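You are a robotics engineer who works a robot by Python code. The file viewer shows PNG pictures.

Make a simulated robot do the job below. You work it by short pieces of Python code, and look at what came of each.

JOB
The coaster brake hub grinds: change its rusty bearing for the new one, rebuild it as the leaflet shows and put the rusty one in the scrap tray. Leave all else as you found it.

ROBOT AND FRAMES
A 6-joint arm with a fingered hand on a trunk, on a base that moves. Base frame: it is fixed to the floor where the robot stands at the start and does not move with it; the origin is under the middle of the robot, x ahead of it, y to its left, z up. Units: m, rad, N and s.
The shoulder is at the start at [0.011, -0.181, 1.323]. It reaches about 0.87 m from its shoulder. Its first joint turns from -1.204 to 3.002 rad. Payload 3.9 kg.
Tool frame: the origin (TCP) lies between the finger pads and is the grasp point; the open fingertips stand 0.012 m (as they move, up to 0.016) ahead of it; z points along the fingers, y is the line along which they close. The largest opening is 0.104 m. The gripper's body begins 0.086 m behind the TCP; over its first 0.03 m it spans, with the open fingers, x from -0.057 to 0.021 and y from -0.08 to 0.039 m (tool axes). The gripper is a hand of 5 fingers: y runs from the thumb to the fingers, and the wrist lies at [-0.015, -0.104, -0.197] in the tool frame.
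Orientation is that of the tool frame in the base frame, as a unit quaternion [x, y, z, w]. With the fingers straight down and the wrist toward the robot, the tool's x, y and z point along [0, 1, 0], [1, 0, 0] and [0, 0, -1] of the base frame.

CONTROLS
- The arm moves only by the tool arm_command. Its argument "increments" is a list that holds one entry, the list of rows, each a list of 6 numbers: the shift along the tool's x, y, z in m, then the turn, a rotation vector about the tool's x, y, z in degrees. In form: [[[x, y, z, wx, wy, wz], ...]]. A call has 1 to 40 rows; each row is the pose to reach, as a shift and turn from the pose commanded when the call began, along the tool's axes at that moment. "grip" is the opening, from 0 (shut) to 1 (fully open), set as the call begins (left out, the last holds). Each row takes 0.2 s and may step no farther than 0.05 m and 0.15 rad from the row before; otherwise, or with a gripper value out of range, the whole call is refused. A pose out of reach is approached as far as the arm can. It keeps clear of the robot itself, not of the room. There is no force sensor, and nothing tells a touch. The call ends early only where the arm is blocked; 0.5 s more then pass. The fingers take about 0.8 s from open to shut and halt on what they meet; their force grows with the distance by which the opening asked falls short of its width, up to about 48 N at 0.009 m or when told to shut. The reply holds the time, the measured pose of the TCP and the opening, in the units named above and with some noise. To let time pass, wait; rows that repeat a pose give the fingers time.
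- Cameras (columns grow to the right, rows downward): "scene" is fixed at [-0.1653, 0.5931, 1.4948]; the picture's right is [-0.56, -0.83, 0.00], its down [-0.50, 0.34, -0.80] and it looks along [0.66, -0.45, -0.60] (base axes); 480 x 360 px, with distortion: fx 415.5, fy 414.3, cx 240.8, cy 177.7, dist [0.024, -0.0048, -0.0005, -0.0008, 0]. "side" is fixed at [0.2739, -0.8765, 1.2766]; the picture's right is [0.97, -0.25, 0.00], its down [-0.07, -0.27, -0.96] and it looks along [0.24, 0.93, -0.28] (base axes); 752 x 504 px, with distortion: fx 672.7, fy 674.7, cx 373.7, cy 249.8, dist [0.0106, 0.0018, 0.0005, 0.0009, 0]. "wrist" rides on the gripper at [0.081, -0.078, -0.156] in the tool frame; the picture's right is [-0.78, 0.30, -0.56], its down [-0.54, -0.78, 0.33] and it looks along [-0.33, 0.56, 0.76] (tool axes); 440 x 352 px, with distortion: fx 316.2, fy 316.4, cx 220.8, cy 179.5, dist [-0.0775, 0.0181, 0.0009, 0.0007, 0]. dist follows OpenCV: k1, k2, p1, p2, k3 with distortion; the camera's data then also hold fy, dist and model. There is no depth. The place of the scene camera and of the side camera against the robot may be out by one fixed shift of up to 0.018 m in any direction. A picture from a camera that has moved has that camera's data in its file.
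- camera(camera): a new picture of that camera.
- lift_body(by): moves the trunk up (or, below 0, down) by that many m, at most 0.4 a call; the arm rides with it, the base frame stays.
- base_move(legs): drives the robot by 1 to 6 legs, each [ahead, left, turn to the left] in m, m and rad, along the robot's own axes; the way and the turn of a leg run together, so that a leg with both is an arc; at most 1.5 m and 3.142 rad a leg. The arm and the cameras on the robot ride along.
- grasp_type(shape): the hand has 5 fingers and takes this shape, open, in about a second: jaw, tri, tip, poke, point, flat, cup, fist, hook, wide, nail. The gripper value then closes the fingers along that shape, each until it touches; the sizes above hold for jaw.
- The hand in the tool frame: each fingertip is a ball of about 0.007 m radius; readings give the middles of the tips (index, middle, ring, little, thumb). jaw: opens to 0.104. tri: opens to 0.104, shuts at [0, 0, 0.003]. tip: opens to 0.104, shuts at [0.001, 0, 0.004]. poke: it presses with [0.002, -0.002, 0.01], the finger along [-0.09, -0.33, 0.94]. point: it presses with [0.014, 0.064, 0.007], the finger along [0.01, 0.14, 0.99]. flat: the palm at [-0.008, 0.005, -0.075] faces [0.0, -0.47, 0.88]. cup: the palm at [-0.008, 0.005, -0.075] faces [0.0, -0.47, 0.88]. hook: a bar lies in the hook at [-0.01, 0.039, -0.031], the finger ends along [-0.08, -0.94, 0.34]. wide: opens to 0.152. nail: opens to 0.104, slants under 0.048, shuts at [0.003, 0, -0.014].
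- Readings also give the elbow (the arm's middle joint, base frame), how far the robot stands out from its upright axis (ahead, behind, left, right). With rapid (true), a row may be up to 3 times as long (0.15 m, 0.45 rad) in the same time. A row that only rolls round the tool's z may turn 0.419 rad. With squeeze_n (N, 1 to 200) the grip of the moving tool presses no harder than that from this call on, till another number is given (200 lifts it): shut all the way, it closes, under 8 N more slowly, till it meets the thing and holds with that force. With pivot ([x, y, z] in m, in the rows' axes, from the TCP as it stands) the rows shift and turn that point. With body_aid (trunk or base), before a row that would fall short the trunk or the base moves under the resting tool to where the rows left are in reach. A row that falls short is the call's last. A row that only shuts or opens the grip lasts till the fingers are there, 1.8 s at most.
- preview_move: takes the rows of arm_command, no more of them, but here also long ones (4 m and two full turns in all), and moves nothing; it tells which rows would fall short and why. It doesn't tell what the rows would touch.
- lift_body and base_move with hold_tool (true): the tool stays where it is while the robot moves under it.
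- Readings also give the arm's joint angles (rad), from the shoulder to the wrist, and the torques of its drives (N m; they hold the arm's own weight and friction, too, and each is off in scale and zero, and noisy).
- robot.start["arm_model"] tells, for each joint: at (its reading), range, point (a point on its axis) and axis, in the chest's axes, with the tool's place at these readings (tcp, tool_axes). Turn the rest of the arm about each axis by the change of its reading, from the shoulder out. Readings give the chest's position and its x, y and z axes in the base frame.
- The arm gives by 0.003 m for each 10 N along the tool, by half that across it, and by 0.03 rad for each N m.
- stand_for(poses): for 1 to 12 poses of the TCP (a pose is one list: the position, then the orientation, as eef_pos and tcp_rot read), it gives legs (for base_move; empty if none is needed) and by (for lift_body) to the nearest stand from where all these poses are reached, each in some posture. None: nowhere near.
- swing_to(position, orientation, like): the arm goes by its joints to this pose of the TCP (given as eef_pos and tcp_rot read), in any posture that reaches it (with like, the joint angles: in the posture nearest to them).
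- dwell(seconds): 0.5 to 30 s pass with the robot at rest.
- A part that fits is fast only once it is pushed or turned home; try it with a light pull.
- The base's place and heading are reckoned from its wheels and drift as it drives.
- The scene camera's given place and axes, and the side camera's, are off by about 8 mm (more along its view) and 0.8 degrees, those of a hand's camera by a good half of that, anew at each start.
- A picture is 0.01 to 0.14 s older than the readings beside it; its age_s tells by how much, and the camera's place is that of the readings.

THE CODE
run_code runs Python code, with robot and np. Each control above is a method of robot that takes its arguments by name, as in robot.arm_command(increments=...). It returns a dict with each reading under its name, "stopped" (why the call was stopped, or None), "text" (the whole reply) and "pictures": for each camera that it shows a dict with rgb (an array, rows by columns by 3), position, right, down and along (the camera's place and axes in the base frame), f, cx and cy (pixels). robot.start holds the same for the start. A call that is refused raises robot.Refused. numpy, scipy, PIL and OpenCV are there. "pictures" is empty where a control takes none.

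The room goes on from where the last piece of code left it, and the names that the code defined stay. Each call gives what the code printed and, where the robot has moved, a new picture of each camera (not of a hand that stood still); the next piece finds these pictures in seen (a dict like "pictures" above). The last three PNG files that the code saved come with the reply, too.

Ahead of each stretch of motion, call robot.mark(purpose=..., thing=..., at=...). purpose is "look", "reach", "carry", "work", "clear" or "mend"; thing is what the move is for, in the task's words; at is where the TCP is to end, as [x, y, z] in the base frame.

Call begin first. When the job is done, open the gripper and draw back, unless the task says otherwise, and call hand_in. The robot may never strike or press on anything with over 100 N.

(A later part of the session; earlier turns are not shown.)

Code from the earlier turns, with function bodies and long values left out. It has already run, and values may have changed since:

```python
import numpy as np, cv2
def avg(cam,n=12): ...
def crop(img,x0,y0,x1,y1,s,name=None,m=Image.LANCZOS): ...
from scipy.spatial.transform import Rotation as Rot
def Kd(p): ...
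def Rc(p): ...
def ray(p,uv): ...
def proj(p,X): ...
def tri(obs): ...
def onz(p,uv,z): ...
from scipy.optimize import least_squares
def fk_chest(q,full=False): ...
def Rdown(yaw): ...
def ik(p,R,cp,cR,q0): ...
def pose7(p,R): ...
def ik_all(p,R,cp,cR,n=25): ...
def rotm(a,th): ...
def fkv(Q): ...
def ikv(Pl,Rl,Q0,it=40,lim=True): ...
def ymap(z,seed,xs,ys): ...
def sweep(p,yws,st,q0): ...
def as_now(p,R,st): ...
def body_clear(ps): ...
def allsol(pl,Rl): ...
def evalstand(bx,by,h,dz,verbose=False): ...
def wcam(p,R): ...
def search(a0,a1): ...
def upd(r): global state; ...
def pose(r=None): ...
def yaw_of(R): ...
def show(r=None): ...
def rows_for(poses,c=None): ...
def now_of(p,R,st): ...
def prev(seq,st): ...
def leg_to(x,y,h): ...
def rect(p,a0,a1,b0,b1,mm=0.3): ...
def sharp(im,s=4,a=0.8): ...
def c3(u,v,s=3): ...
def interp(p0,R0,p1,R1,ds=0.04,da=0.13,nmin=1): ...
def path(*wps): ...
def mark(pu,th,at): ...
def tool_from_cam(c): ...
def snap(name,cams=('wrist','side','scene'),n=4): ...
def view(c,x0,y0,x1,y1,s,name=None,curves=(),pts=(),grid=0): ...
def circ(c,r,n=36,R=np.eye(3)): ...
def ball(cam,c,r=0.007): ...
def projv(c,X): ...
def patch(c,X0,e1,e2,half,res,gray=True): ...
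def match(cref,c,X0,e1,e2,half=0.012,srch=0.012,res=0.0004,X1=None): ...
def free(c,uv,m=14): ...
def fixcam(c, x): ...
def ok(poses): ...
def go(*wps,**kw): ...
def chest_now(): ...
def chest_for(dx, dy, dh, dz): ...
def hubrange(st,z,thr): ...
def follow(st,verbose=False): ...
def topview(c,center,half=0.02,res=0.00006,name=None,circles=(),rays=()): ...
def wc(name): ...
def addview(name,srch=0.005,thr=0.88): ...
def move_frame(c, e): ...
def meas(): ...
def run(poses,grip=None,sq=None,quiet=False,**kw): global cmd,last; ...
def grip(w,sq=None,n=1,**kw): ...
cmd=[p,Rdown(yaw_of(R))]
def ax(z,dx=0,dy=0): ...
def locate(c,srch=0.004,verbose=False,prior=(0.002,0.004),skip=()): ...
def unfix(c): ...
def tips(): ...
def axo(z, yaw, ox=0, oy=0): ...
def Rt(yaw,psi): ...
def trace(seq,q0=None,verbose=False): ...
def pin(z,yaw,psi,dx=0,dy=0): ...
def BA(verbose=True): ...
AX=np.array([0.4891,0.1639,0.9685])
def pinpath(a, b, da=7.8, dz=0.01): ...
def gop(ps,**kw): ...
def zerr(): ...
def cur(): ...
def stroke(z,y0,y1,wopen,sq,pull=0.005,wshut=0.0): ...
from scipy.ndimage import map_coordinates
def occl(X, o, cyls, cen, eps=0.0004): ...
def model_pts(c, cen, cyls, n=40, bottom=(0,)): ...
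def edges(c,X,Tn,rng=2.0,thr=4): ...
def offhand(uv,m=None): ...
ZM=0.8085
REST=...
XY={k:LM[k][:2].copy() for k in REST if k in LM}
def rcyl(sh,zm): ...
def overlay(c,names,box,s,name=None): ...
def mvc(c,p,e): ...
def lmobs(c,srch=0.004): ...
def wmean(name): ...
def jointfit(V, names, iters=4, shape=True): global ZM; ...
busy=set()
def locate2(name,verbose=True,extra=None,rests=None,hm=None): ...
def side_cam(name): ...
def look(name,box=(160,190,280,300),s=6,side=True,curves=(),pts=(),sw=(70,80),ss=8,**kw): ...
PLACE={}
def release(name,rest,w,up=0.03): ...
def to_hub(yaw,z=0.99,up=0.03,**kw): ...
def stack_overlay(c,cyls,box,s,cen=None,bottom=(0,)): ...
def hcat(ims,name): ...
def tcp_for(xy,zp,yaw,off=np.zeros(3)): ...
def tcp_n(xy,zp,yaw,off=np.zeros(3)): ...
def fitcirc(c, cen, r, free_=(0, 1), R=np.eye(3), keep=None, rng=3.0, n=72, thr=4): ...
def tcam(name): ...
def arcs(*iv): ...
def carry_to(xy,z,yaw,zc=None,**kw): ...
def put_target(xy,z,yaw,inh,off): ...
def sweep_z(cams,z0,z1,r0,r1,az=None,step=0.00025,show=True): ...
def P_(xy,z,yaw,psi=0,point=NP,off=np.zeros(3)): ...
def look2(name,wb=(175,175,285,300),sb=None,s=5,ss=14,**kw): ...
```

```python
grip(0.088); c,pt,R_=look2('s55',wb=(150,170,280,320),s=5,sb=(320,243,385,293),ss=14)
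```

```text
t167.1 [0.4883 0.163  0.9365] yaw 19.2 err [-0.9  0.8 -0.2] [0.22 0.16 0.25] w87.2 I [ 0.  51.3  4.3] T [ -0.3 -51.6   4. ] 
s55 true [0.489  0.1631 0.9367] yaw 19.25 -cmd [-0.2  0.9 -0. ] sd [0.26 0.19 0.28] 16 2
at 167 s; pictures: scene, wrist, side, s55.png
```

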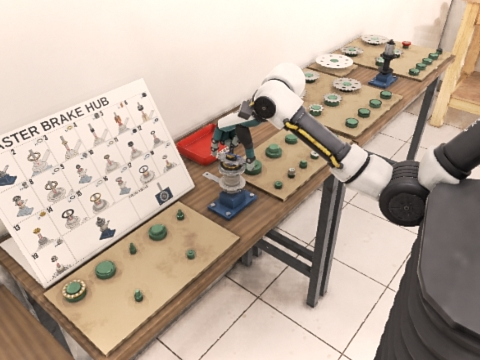

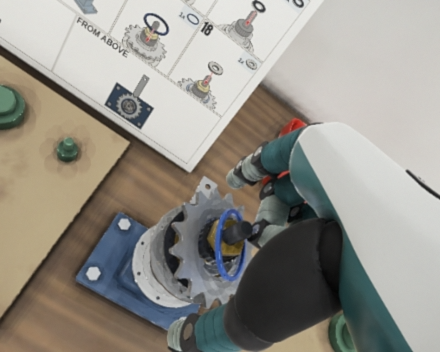

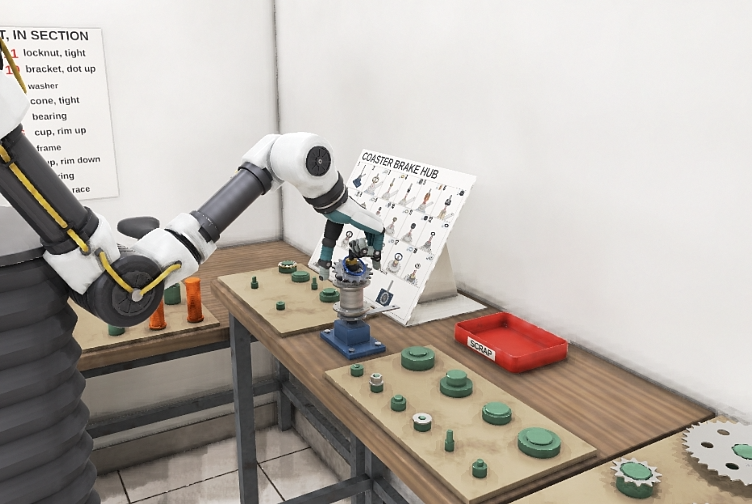

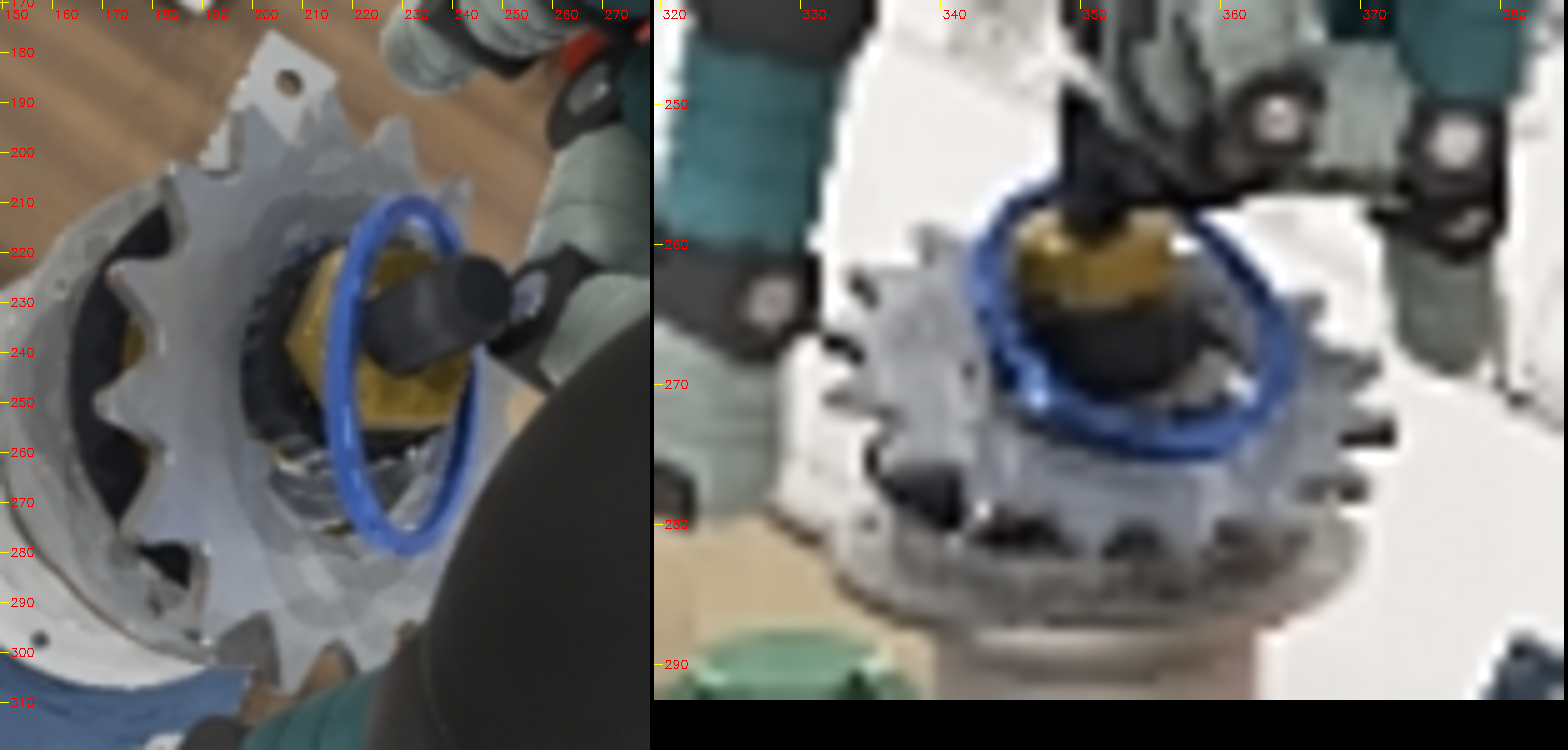

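```python
def ringpts(x,r,n=360):
    M=Rot.from_rotvec([x[3],x[4],0]).as_matrix(); return circ(x[:3],r,n,M),M[:,2]
def fit_ring_pts(obs,r,x0,fit_r=False):
    def f(x):
        X,_=ringpts(x,r+(x[5] if fit_r else 0),720); out=[]
        for c,U,sd in obs:
            uv=projv(c,X); out+=[np.linalg.norm(uv-u,axis=1).min()/sd for u in U]
        return np.r_[out,x[5]/0.001]
    s=least_squares(f,np.r_[x0,0],x_scale=[1e-3]*3+[.03,.03,1e-3],diff_step=None,jac='3-point'); return s.x,np.abs(s.fun).max()
def desc(x):
    n=ringpts(x,1,4)[1]; return 'centre %s tilt %.1f toward az %.1f'%(x[:3].round(4),np.degrees(np.arccos(n[2])),np.degrees(np.arctan2(n[1],n[0])))
cd=side_cam('s55'); c55=c
wpts=[(231.5,211.2),(231,278.5),(217.7,244),(219.3,228),(223.3,217),(219.8,264),(224,274),(238,273),(242.8,262),(237.5,215)]
spts=[(343.3,262),(357,274.2),(364.5,267.5),(346,257.5),(346,269.7),(351,273),(362,272.3),(361.5,262)]
xr,e=fit_ring_pts([(c55,wpts,0.5),(cd,spts,0.4)],0.0188,[0.493,0.156,0.943,0.5,0.3],True); print(desc(xr),xr[5],e)
wt=[(170.5,224),(168.8,250.5),(174,277),(187.5,298),(206,307),(181.5,202.5),(201,189.5),(229,193.5),(243,205.5)]
st_=[(332,271),(332,266.5),(333.5,262),(339,259),(372.3,273.5),(370.3,277.5),(371,268.5),(367,264)]
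xs,e=fit_ring_pts([(c55,wt,0.7),(cd,st_,0.6)],0.035,[0.49,0.16,0.935,0.3,0.2]); print(desc(xs),e)
cv_=[(ringpts(xr,0.0188+xr[5],40)[0],(255,0,0)),(ringpts(xs,0.035,60)[0],(0,255,0))]
hcat([view(c55,150,170,280,320,4,None,cv_),view(cd,320,243,385,293,12,None,cv_)],'a.png')
```

```text
centre [0.4924 0.1571 0.9429] tilt 37.2 toward az -62.6 0.0001009771242788044 1.544816556630579
centre [0.4898 0.1611 0.934 ] tilt 16.8 toward az -75.0 1.7808869330797799
at 167 s; pictures: a.png
```

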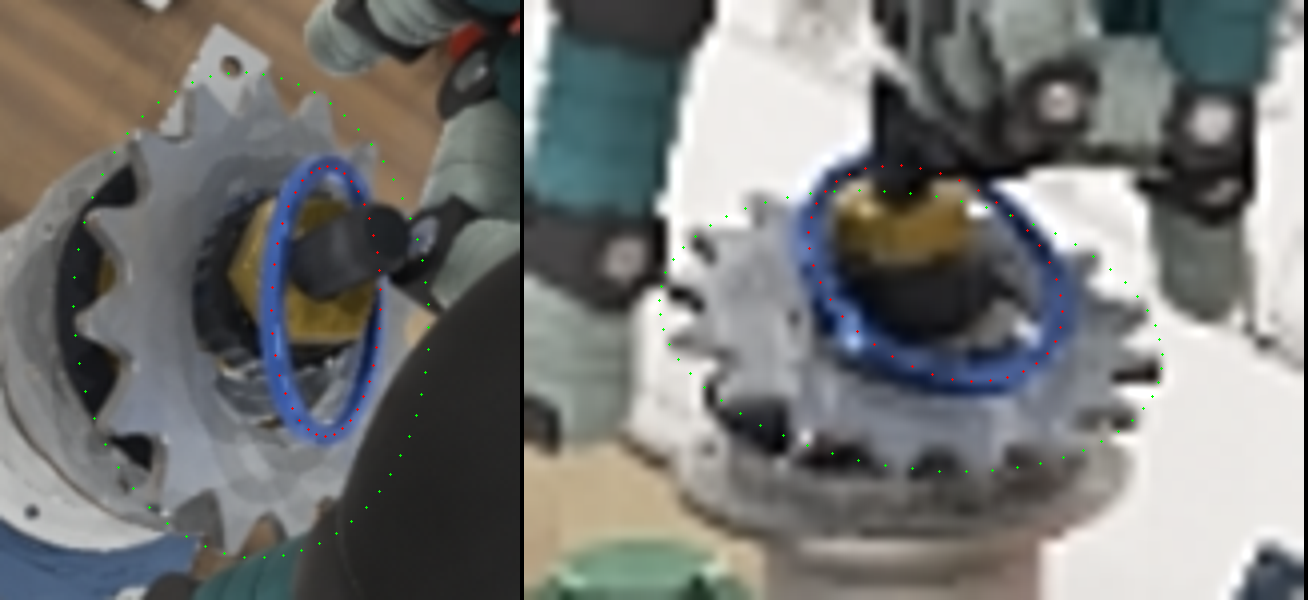

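```python
NR=np.array([0.0015,0,-0.009])
nr_=ringpts(xr,1,4)[1]; off=np.array([-0.0002,0.0009,0])
mark('reach','blue ring',xr[:3])
pa,Ra=P_(xr[:3]+nr_*0.024,(xr[:3]+nr_*0.024)[2],27.4,37,NR,off)
go((cmd[0]+[0,0,0.012],cmd[1],0.012),(pa,Ra,0.02,0.14))
r=upd(robot.grasp_type(shape='nail'))
grip(0.047)
d=snap('s56',('wrist','side')); c,pt,R_=locate2('s56'); off=pt-cmd[0]
go(P_(xr[:3],xr[2],27.4,37,NR,off)+(0.008,))
c,pt,R_=look2('s57',wb=(175,180,285,305),s=5,sb=(320,243,385,293),ss=12); print(R_.T@(xr[:3]-pt))
```

```text
t168.7 [0.4976 0.1462 0.9545] yaw 27.3 err [ 0.2 -0.9  0.6] [-0.16  0.13 -0.14] w87.6 I [ 0.  51.3  4.3] T [ -0.3 -51.6   4. ] 
t171.0 [0.4978 0.1463 0.9546] yaw 27.2 err [ 0.5 -0.8  0.7] [-0.21  0.09 -0.16] w46.8 I [  1.   30.9 -13.6] T [  1.1 -31.5 -14.3] 
s56 true [0.4975 0.1474 0.9541] yaw 27.35 -cmd [0.1 0.3 0.2] sd [0.22 0.14 0.25] 33 5
t172.5 [0.4907 0.1621 0.9363] yaw 27.3 err [0.4 1.5 1.6] [-0.15  0.15 -0.15] w47.0 I [  1.   30.9 -13.6] T [  1.1 -31.5 -14.3] 
s57 true [0.4903 0.1611 0.9351] yaw 27.33 -cmd [-0.1  0.4  0.5] sd [0.22 0.12 0.23] 29 5
[ 0.0011  0.     -0.0089]
at 173 s; pictures: scene, wrist, side, s57.png
```

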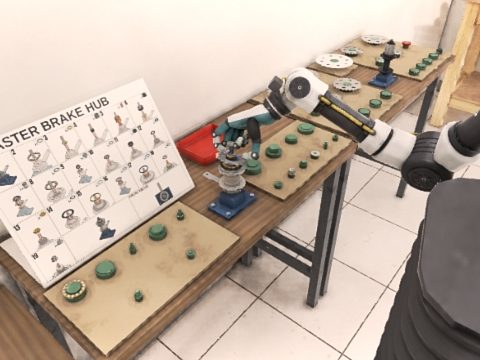

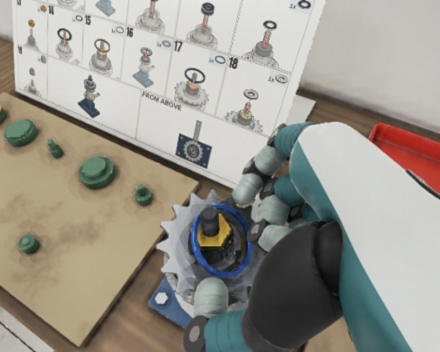

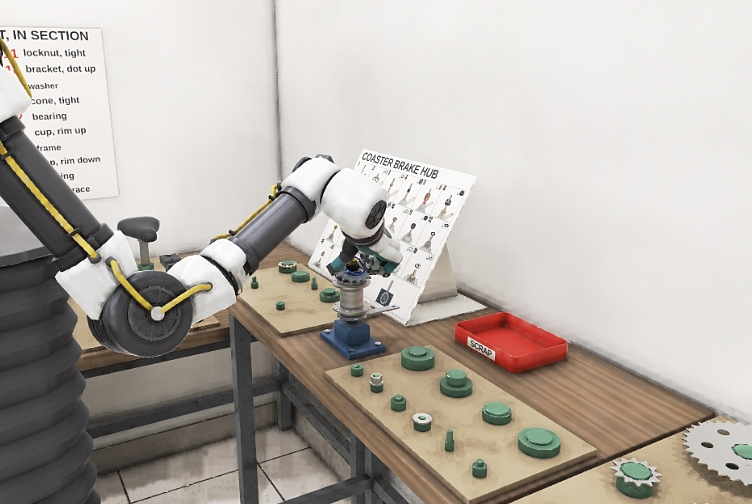

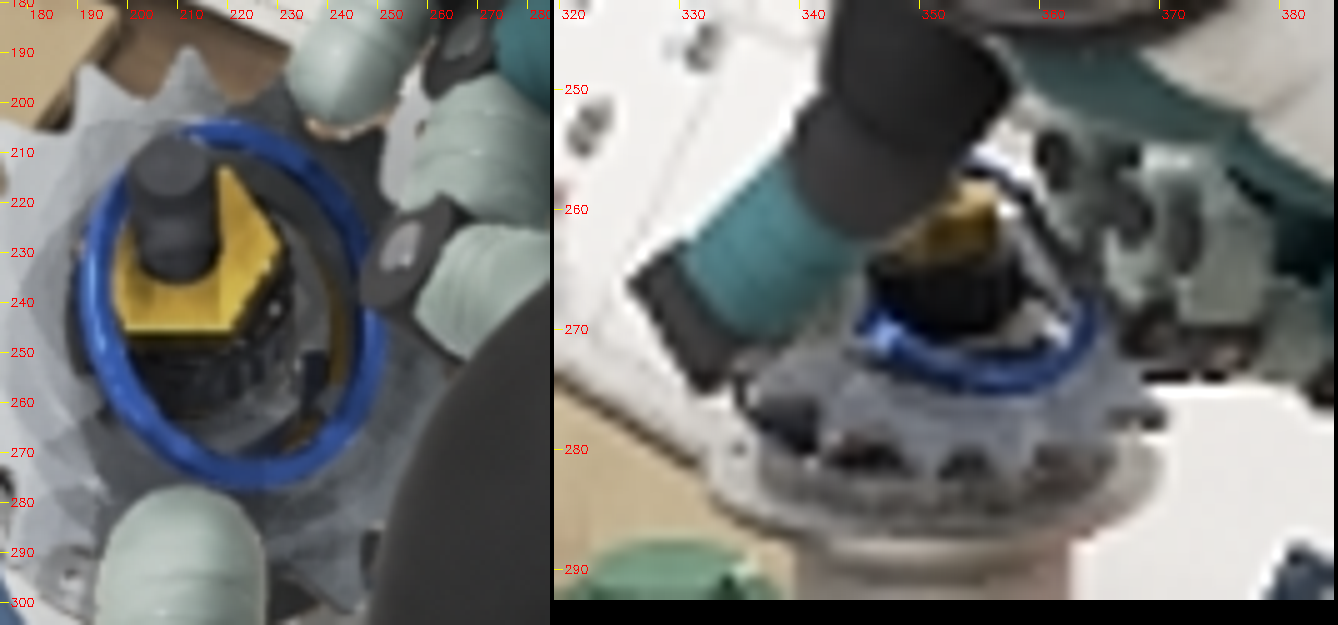

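```python
w2_=[(219,205.8),(248.6,246),(224,274.7),(193.2,238),(197,217),(240.3,216),(200,262),(243,264.5)]
xr2,e=fit_ring_pts([(c55,wpts,0.5),(cd,spts,0.6),(c,w2_,0.4)],0.0188,xr[:5],True); print(desc(xr2),xr2[5],e,R_.T@(xr2[:3]-pt))
if np.abs(R_.T@(xr2[:3]-pt)-NR).max()<0.0012:
    grip(0,5)
    mark('carry','blue ring',np.r_[XY['R3'],0.815])
    go((cmd[0]+nr_*0.005,cmd[1],0.003))
    c,pt,R_=look2('s58',wb=(175,180,285,305),s=5,sb=(320,243,385,293),ss=12)
```

```text
centre [0.4917 0.1575 0.9441] tilt 38.0 toward az -63.5 0.0002972046385941454 2.897014662902782 [ 0.0024 -0.0004 -0.0095]
t174.0 [0.4902 0.1607 0.9351] yaw 27.4 err [-0.2  0.   0.5] [-0.14  0.12 -0.01] w34.7 I [  2.2  25.  -14.2] T [  2.  -26.1 -14.9] 
t175.0 [0.4926 0.1577 0.9399] yaw 27.2 err [ 0.8 -0.3  1.3] [-0.16  0.1  -0.16] w33.9 I [  2.2  25.  -14.2] T [  0.9 -26.  -15.2] 
s58 true [0.4921 0.1585 0.9387] yaw 27.36 -cmd [0.3 0.5 0.1] sd [0.21 0.12 0.21] 30 5
at 175 s; pictures: scene, wrist, side, s58.png
```

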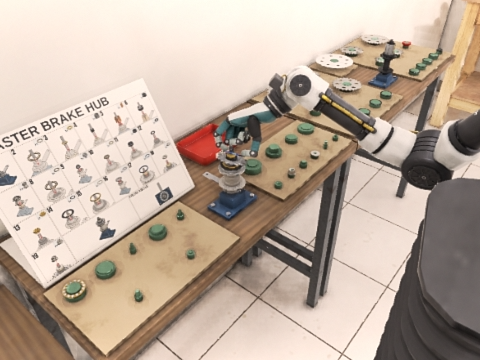

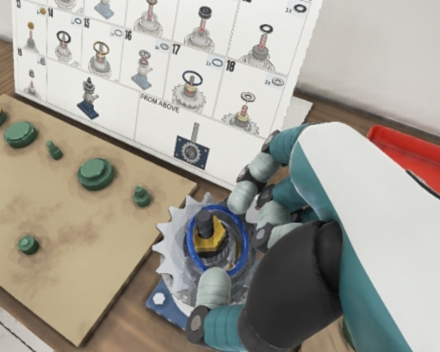

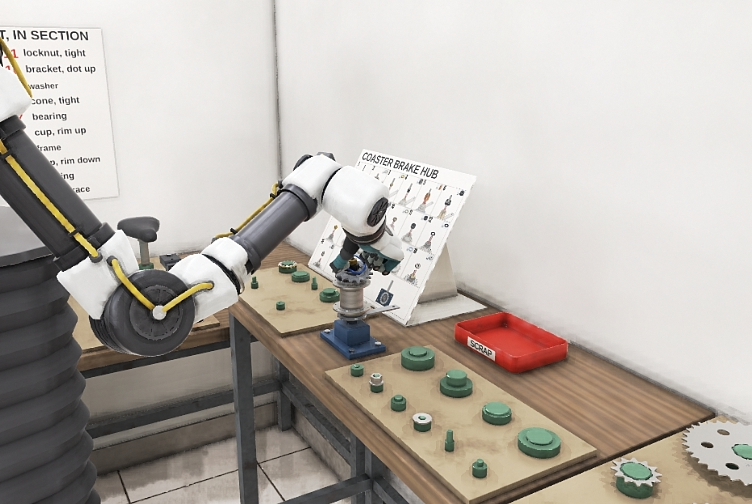

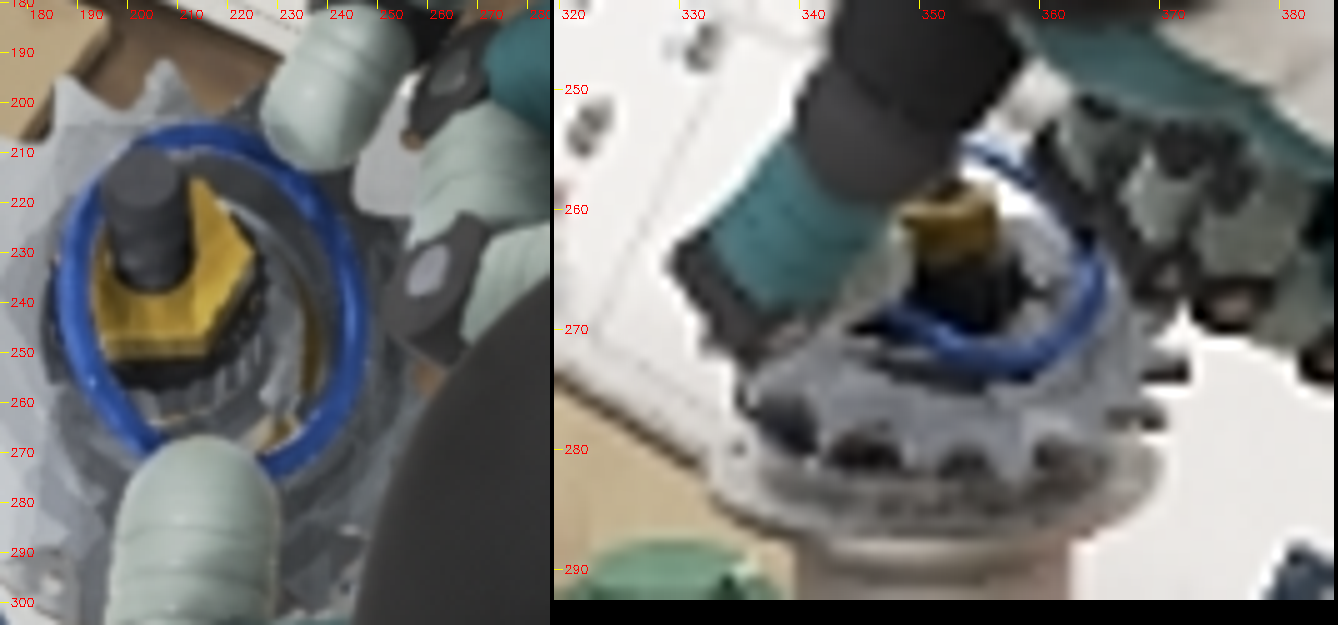

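```python
go(P_(AX+[0.002,-0.003,0],0.956,27.4,35,NR)+(0.005,),P_(AX,0.97,25,22,NR)+(0.007,0.12),P_(AX,0.988,20,0,NR)+(0.008,0.14))
c,pt,R_=look2('s59',wb=(170,180,280,305),s=4,ss=10)
carry_to(P_(XY['R3'],0,20)[0][:2],0.838,20)
c,pt,R_=look2('s60',wb=(150,180,280,305),s=5,ss=12); tips()
```

```text
t177.1 [0.4898 0.1623 0.9796] yaw 20.2 err [ 0.2 -0.1  0.6] [0.14 0.26 0.22] w34.1 I [  2.2  25.  -14.2] T [  0.9 -26.  -15.2] 
s59 true [0.4896 0.1637 0.9799] yaw 20.30 -cmd [0.  1.2 0.9] sd [0.26 0.21 0.24] 20 2
t179.9 [ 0.62   -0.1372  0.8389] yaw 20.4 err [2.  1.2 0.9] [0.28 0.27 0.35] w33.9 I [  2.2  25.  -14.2] T [  0.9 -26.4 -13.5] 
s60 true [ 0.6192 -0.137   0.8394] yaw 20.02 -cmd [1.2 1.3 1.4] sd [0.21 0.1  0.36] 0 2
tips [[2.2, 25.0, -14.2], [-8.5, -2.6, -57.6], [0.9, -26.4, -13.5]] tau [14.17, 10.02, -0.01, 5.38, -0.79, 1.02, 0.06]
at 180 s; pictures: scene, wrist, side, s59.png, s60.png
```

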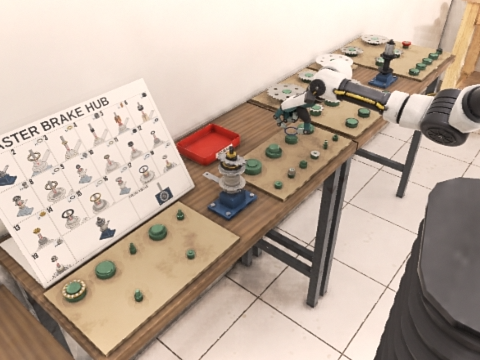

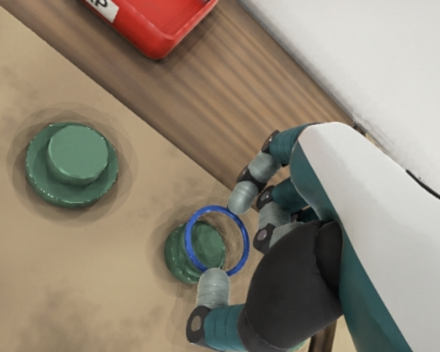

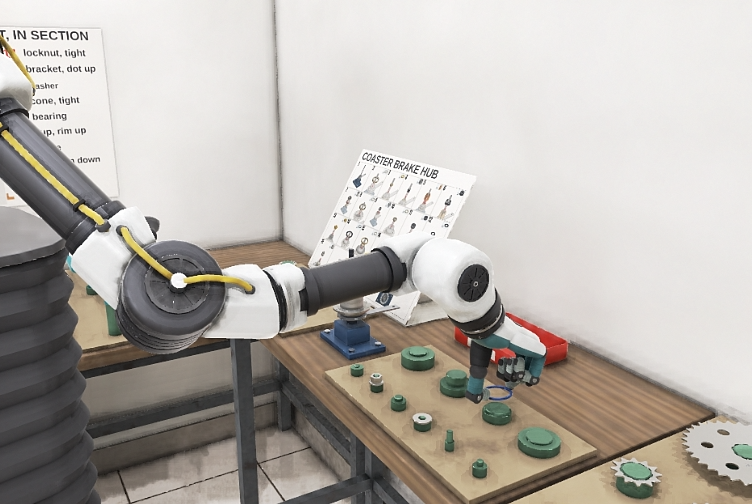

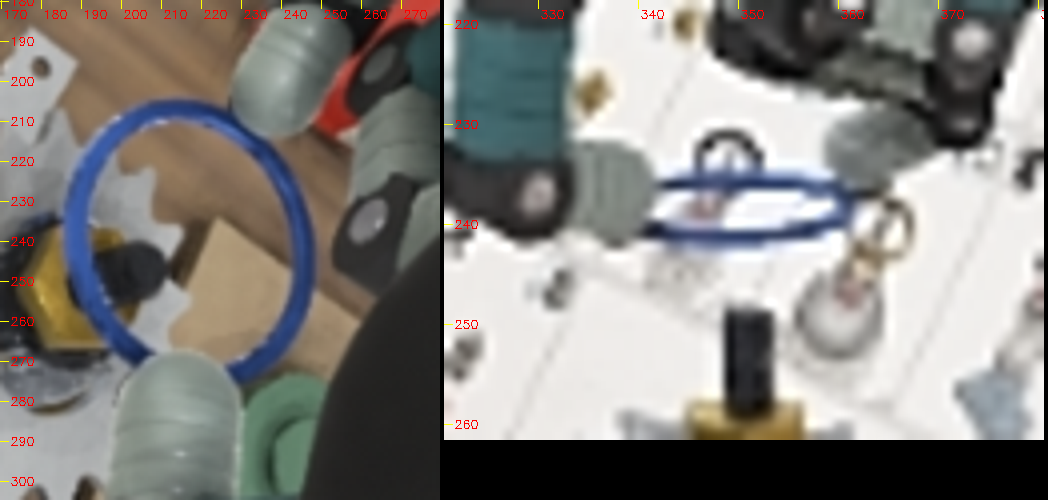

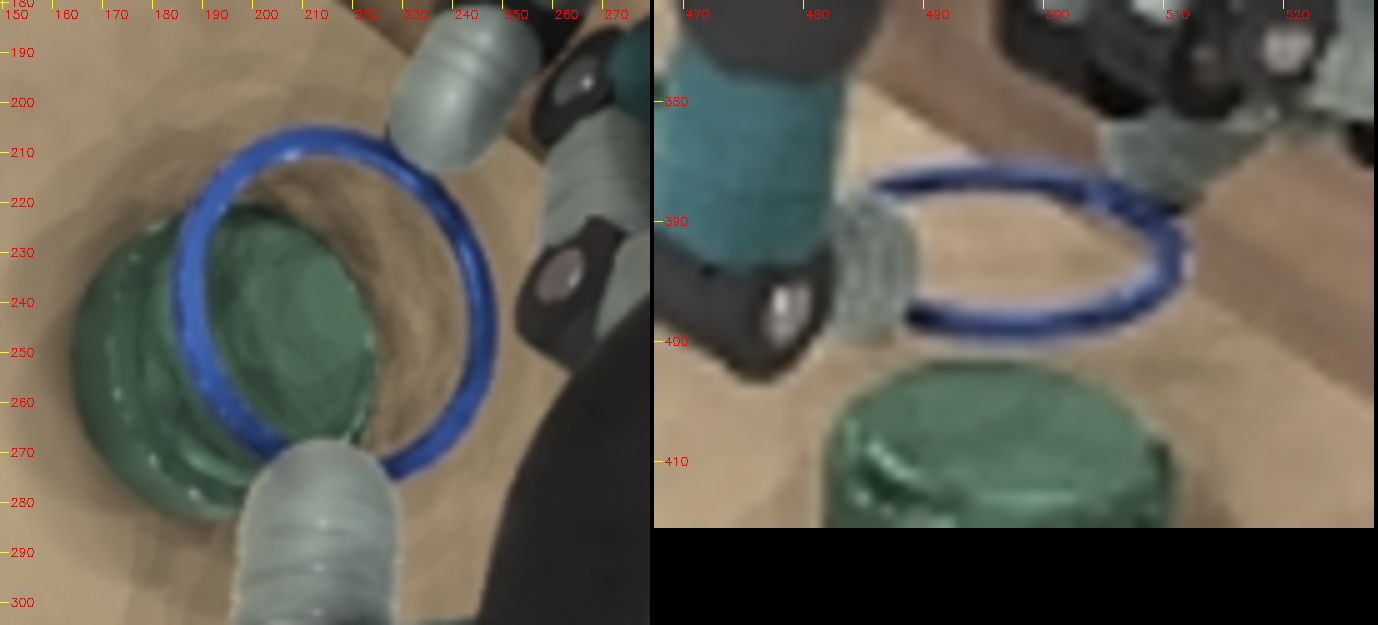

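```python
def blue(im): im=im.astype(np.float32); return np.clip((im[...,2]-im[...,0]-15),0,50)
def fit_ridge(cams,r,x0,score=blue,rng=(5,2.5),fit_r=True,tilt_sd=0.3):
    x=np.r_[x0[:5],0.]
    for it in range(5):
        items=[]
        for c in cams:
            X,_=ringpts(x,r+x[5],90); uv=projv(c,X); t=np.roll(uv,-1,0)-np.roll(uv,1,0); t/=np.linalg.norm(t,axis=1)[:,None]; nr=np.c_[-t[:,1],t[:,0]]
            wr=c['rgb'].shape[1]==440; g=rng[0] if wr else rng[1]; s=np.linspace(-g,g,21); Pp=uv[:,None]+nr[:,None]*s[None,:,None]
            pr=map_coordinates(score(c['rgb']),[Pp[...,1],Pp[...,0]],order=1); m=pr.sum(1); of=(pr*s).sum(1)/(m+1e-6); w=np.clip(m/np.percentile(m,70)-0.5,0,0.5)*2
            items.append((c,uv+nr*of[:,None],nr,w/(0.3 if wr else 0.5)))
        s=least_squares(lambda y:np.concatenate([((projv(c,ringpts(y,r+y[5],90)[0])-u)*nr).sum(1)*w for c,u,nr,w in items]+[[y[5]/(0.0005 if fit_r else 1e-6)],(y[3:5]-x0[3:5])/tilt_sd]),x,loss='cauchy',x_scale=[1e-3]*3+[.03,.03,1e-3]); x=s.x
    return x
xr3=fit_ridge([c,side_cam('s60')],0.019,np.r_[pt+R_@[0.002,0,-0.008],0,0]); print(desc(xr3),xr3[5]); inh=R_.T@(xr3[:3]-pt); print(inh)
hcat([view(c,170,195,260,290,5,None,[(ringpts(xr3,0.019+xr3[5],40)[0],(255,0,0))]),view(side_cam('s60'),475,375,525,425,10,None,[(ringpts(xr3,0.019+xr3[5],40)[0],(255,0,0))])],'a.png')
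```

```text
centre [ 0.6175 -0.1345  0.8456] tilt 4.1 toward az 117.2 -0.0001321672338233739
[ 0.003  -0.0007 -0.0061]
at 180 s; pictures: a.png
```

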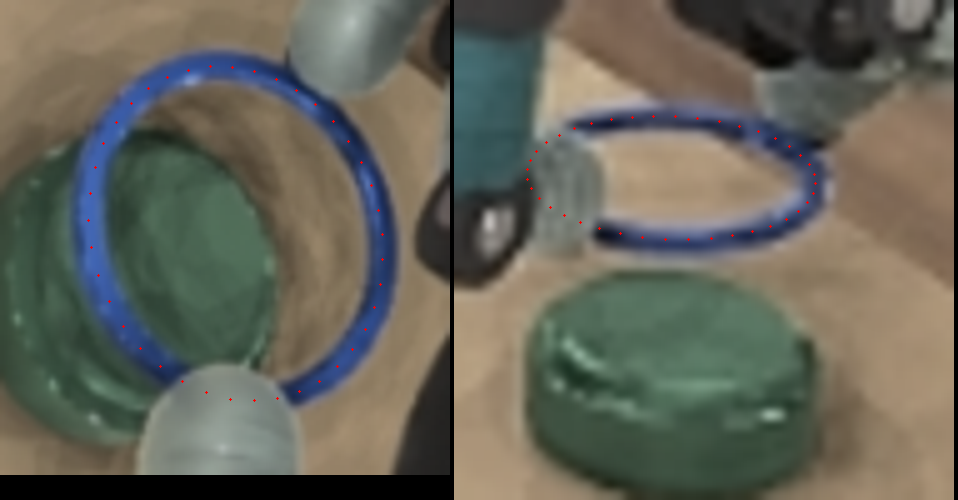

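```python
print(cmd[0], yaw_of(cmd[1]), inh, pt, PLACE, busy)
```

```text
[ 0.618  -0.1383  0.838 ] 19.999999999999996 [ 0.003  -0.0007 -0.0061] [ 0.6192 -0.137   0.8394] {'axle nut': {'rest': 'r2', 'cmd': [array([ 0.4814, -0.0229,  0.8328]), array([[-0.342 ,  0.9397,  0.    ],
       [ 0.9397,  0.342 ,  0.    ],
       [ 0.    ,  0.    , -1.    ]])], 'yaw': np.float64(19.999999999999996)}, 'washer': {'rest': 'r4', 'cmd': [array([ 0.5134, -0.137 ,  0.8145]), array([[-0.342 ,  0.9397,  0.    ],
       [ 0.9397,  0.342 ,  0.    ],
       [ 0.    ,  0.    , -1.    ]])], 'yaw': np.float64(19.999999999999996)}} {'r4', 'r2'}
at 180 s; pictures: none, as the robot has not moved
```

```python
print(REST)
off=pt-cmd[0]
p=put_target(XY['R3'],0.8175,20,inh,off)
mark('carry','blue ring',p)
go((p+[0,0,0.006],20,0.01),(p,20,0.003))
c,pt,R_=look2('s61',wb=(150,160,310,320),s=4)
```

```text
{'r1': [np.float64(0.009823652218779214), np.float64(0.01180346188108662), 0.0036, 0.0135], 'r2': [np.float64(0.009266977339469311), np.float64(0.011470131068088344), np.float64(0.004006710577283642), np.float64(0.022682273951709575)], 'r3': [np.float64(0.010468716606418623), np.float64(0.011877715798914137), np.float64(0.005788073528316606), np.float64(0.016749029626891527)], 'r4': [np.float64(0.011017427473981456), np.float64(0.011923371323919643), 0.0036, 0.0138], 'r5': [np.float64(0.005638405244232729), np.float64(0.01207018046776101), np.float64(0.0035009238662242316), np.float64(0.025104730876422423)], 'r6': [np.float64(0.008468412179267434), np.float64(0.011309285401871047), np.float64(0.0038750311730527255), np.float64(0.017417546793800788)], 'R1': [np.float64(0.026281791796302814), np.float64(0.017811724118729715), np.float64(0.014214066738572692), np.float64(0.02122069324046859)], 'R2':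 [np.float64(0.023728410588752982), np.float64(0.01133619646301711), np.float64(0.014731180938278823), np.float64(0.02511742955511357)], 'R3': [np.float64(0.01867370349610395), np.float64(0.013678166357121876), np.float64(0.01656297101546511), np.float64(0.015112601506922032)], 'R4': [np.float64(0.02584531254690416), np.float64(0.011772146799221507), np.float64(0.015618030207045825), np.float64(0.014382450602920952)], 'L1': [np.float64(0.019944760350151577), np.float64(0.011206535966420334), np.float64(0.016969867632940318), np.float64(0.015037271163844684)], 'L2': [np.float64(0.006597822786263895), np.float64(0.010934541701964395), np.float64(0.0036374764212145647), np.float64(0.02509475376265111)], 'L3': [np.float64(0.0202624051687616), np.float64(0.011636115275966157), np.float64(0.013463045982148049), np.float64(0.018660283910642825)], 'L4': [np.float64(0.008537628873630791), np.float64(0.011180181741431872), np.float64(0.003646853670030613), np.float64(0.02398376596390352)], 'Ls1': [np.float64(0.007407407541117059), np.float64(0.01110195408451009), np.float64(0.004045891082154143), np.float64(0.023386916443421526)], 'Ls2': [np.float64(0.008299846698320595), np.float64(0.011485197354851024), np.float64(0.0037624065553974128), np.float64(0.014208322386130536)]}
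t181.2 [ 0.6199 -0.1412  0.8166] yaw 20.3 err [ 1.9 -0.4  0.5] [0.11 0.25 0.3 ] w33.7 I [  2.2  25.  -14.2] T [  0.9 -26.4 -13.5] 
s61 true [ 0.6201 -0.139   0.8167] yaw 20.36 -cmd [2.1 1.9 0.6] sd [0.18 0.09 0.27] 0 2
at 181 s; pictures: scene, wrist, side, s61.png
```

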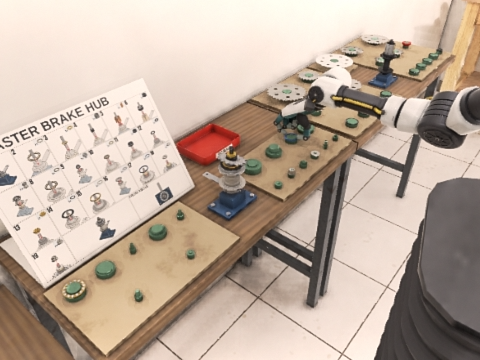

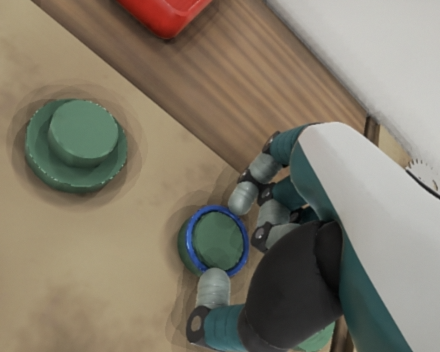

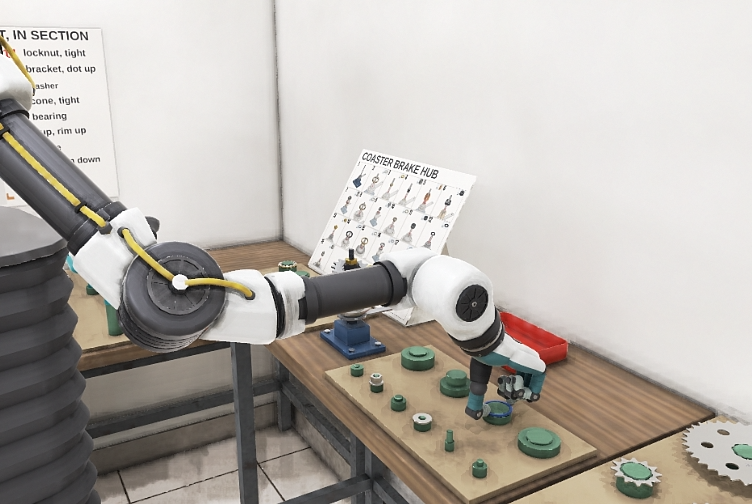

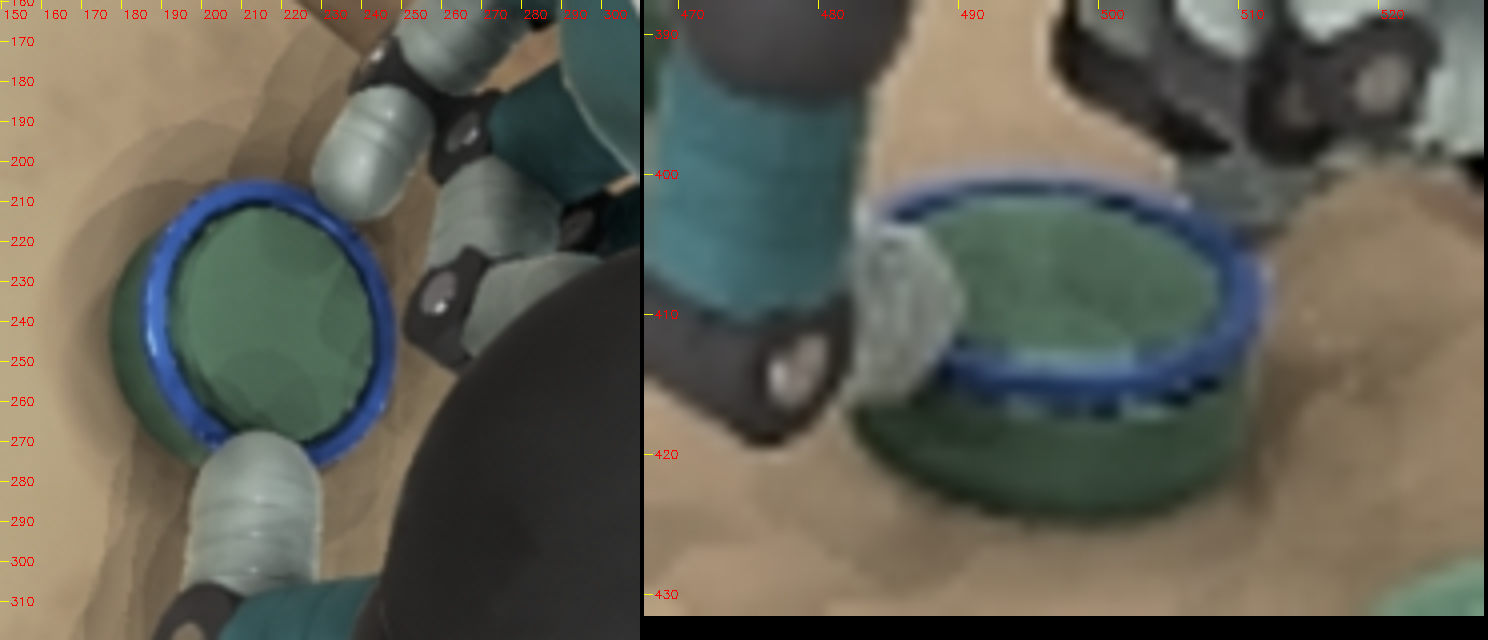

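```python
x=fit_ridge([c,side_cam('s61')],0.0189,np.r_[XY['R3'],0.824,0,0]); print(desc(x),x[5], XY['R3'])
a=stack_overlay(c,rcyl(REST['R3'],ZM),(165,190,265,290),7,cen=XY['R3'])
b=stack_overlay(side_cam('s61'),rcyl(REST['R3'],ZM),(475,393,520,430),18,cen=XY['R3'])
hcat([a,b],'o.png')
```

```text
centre [ 0.6181 -0.1364  0.8235] tilt 2.1 toward az 118.9 -0.00013922537188369328 [ 0.6175 -0.1369]
at 181 s; pictures: o.png
```

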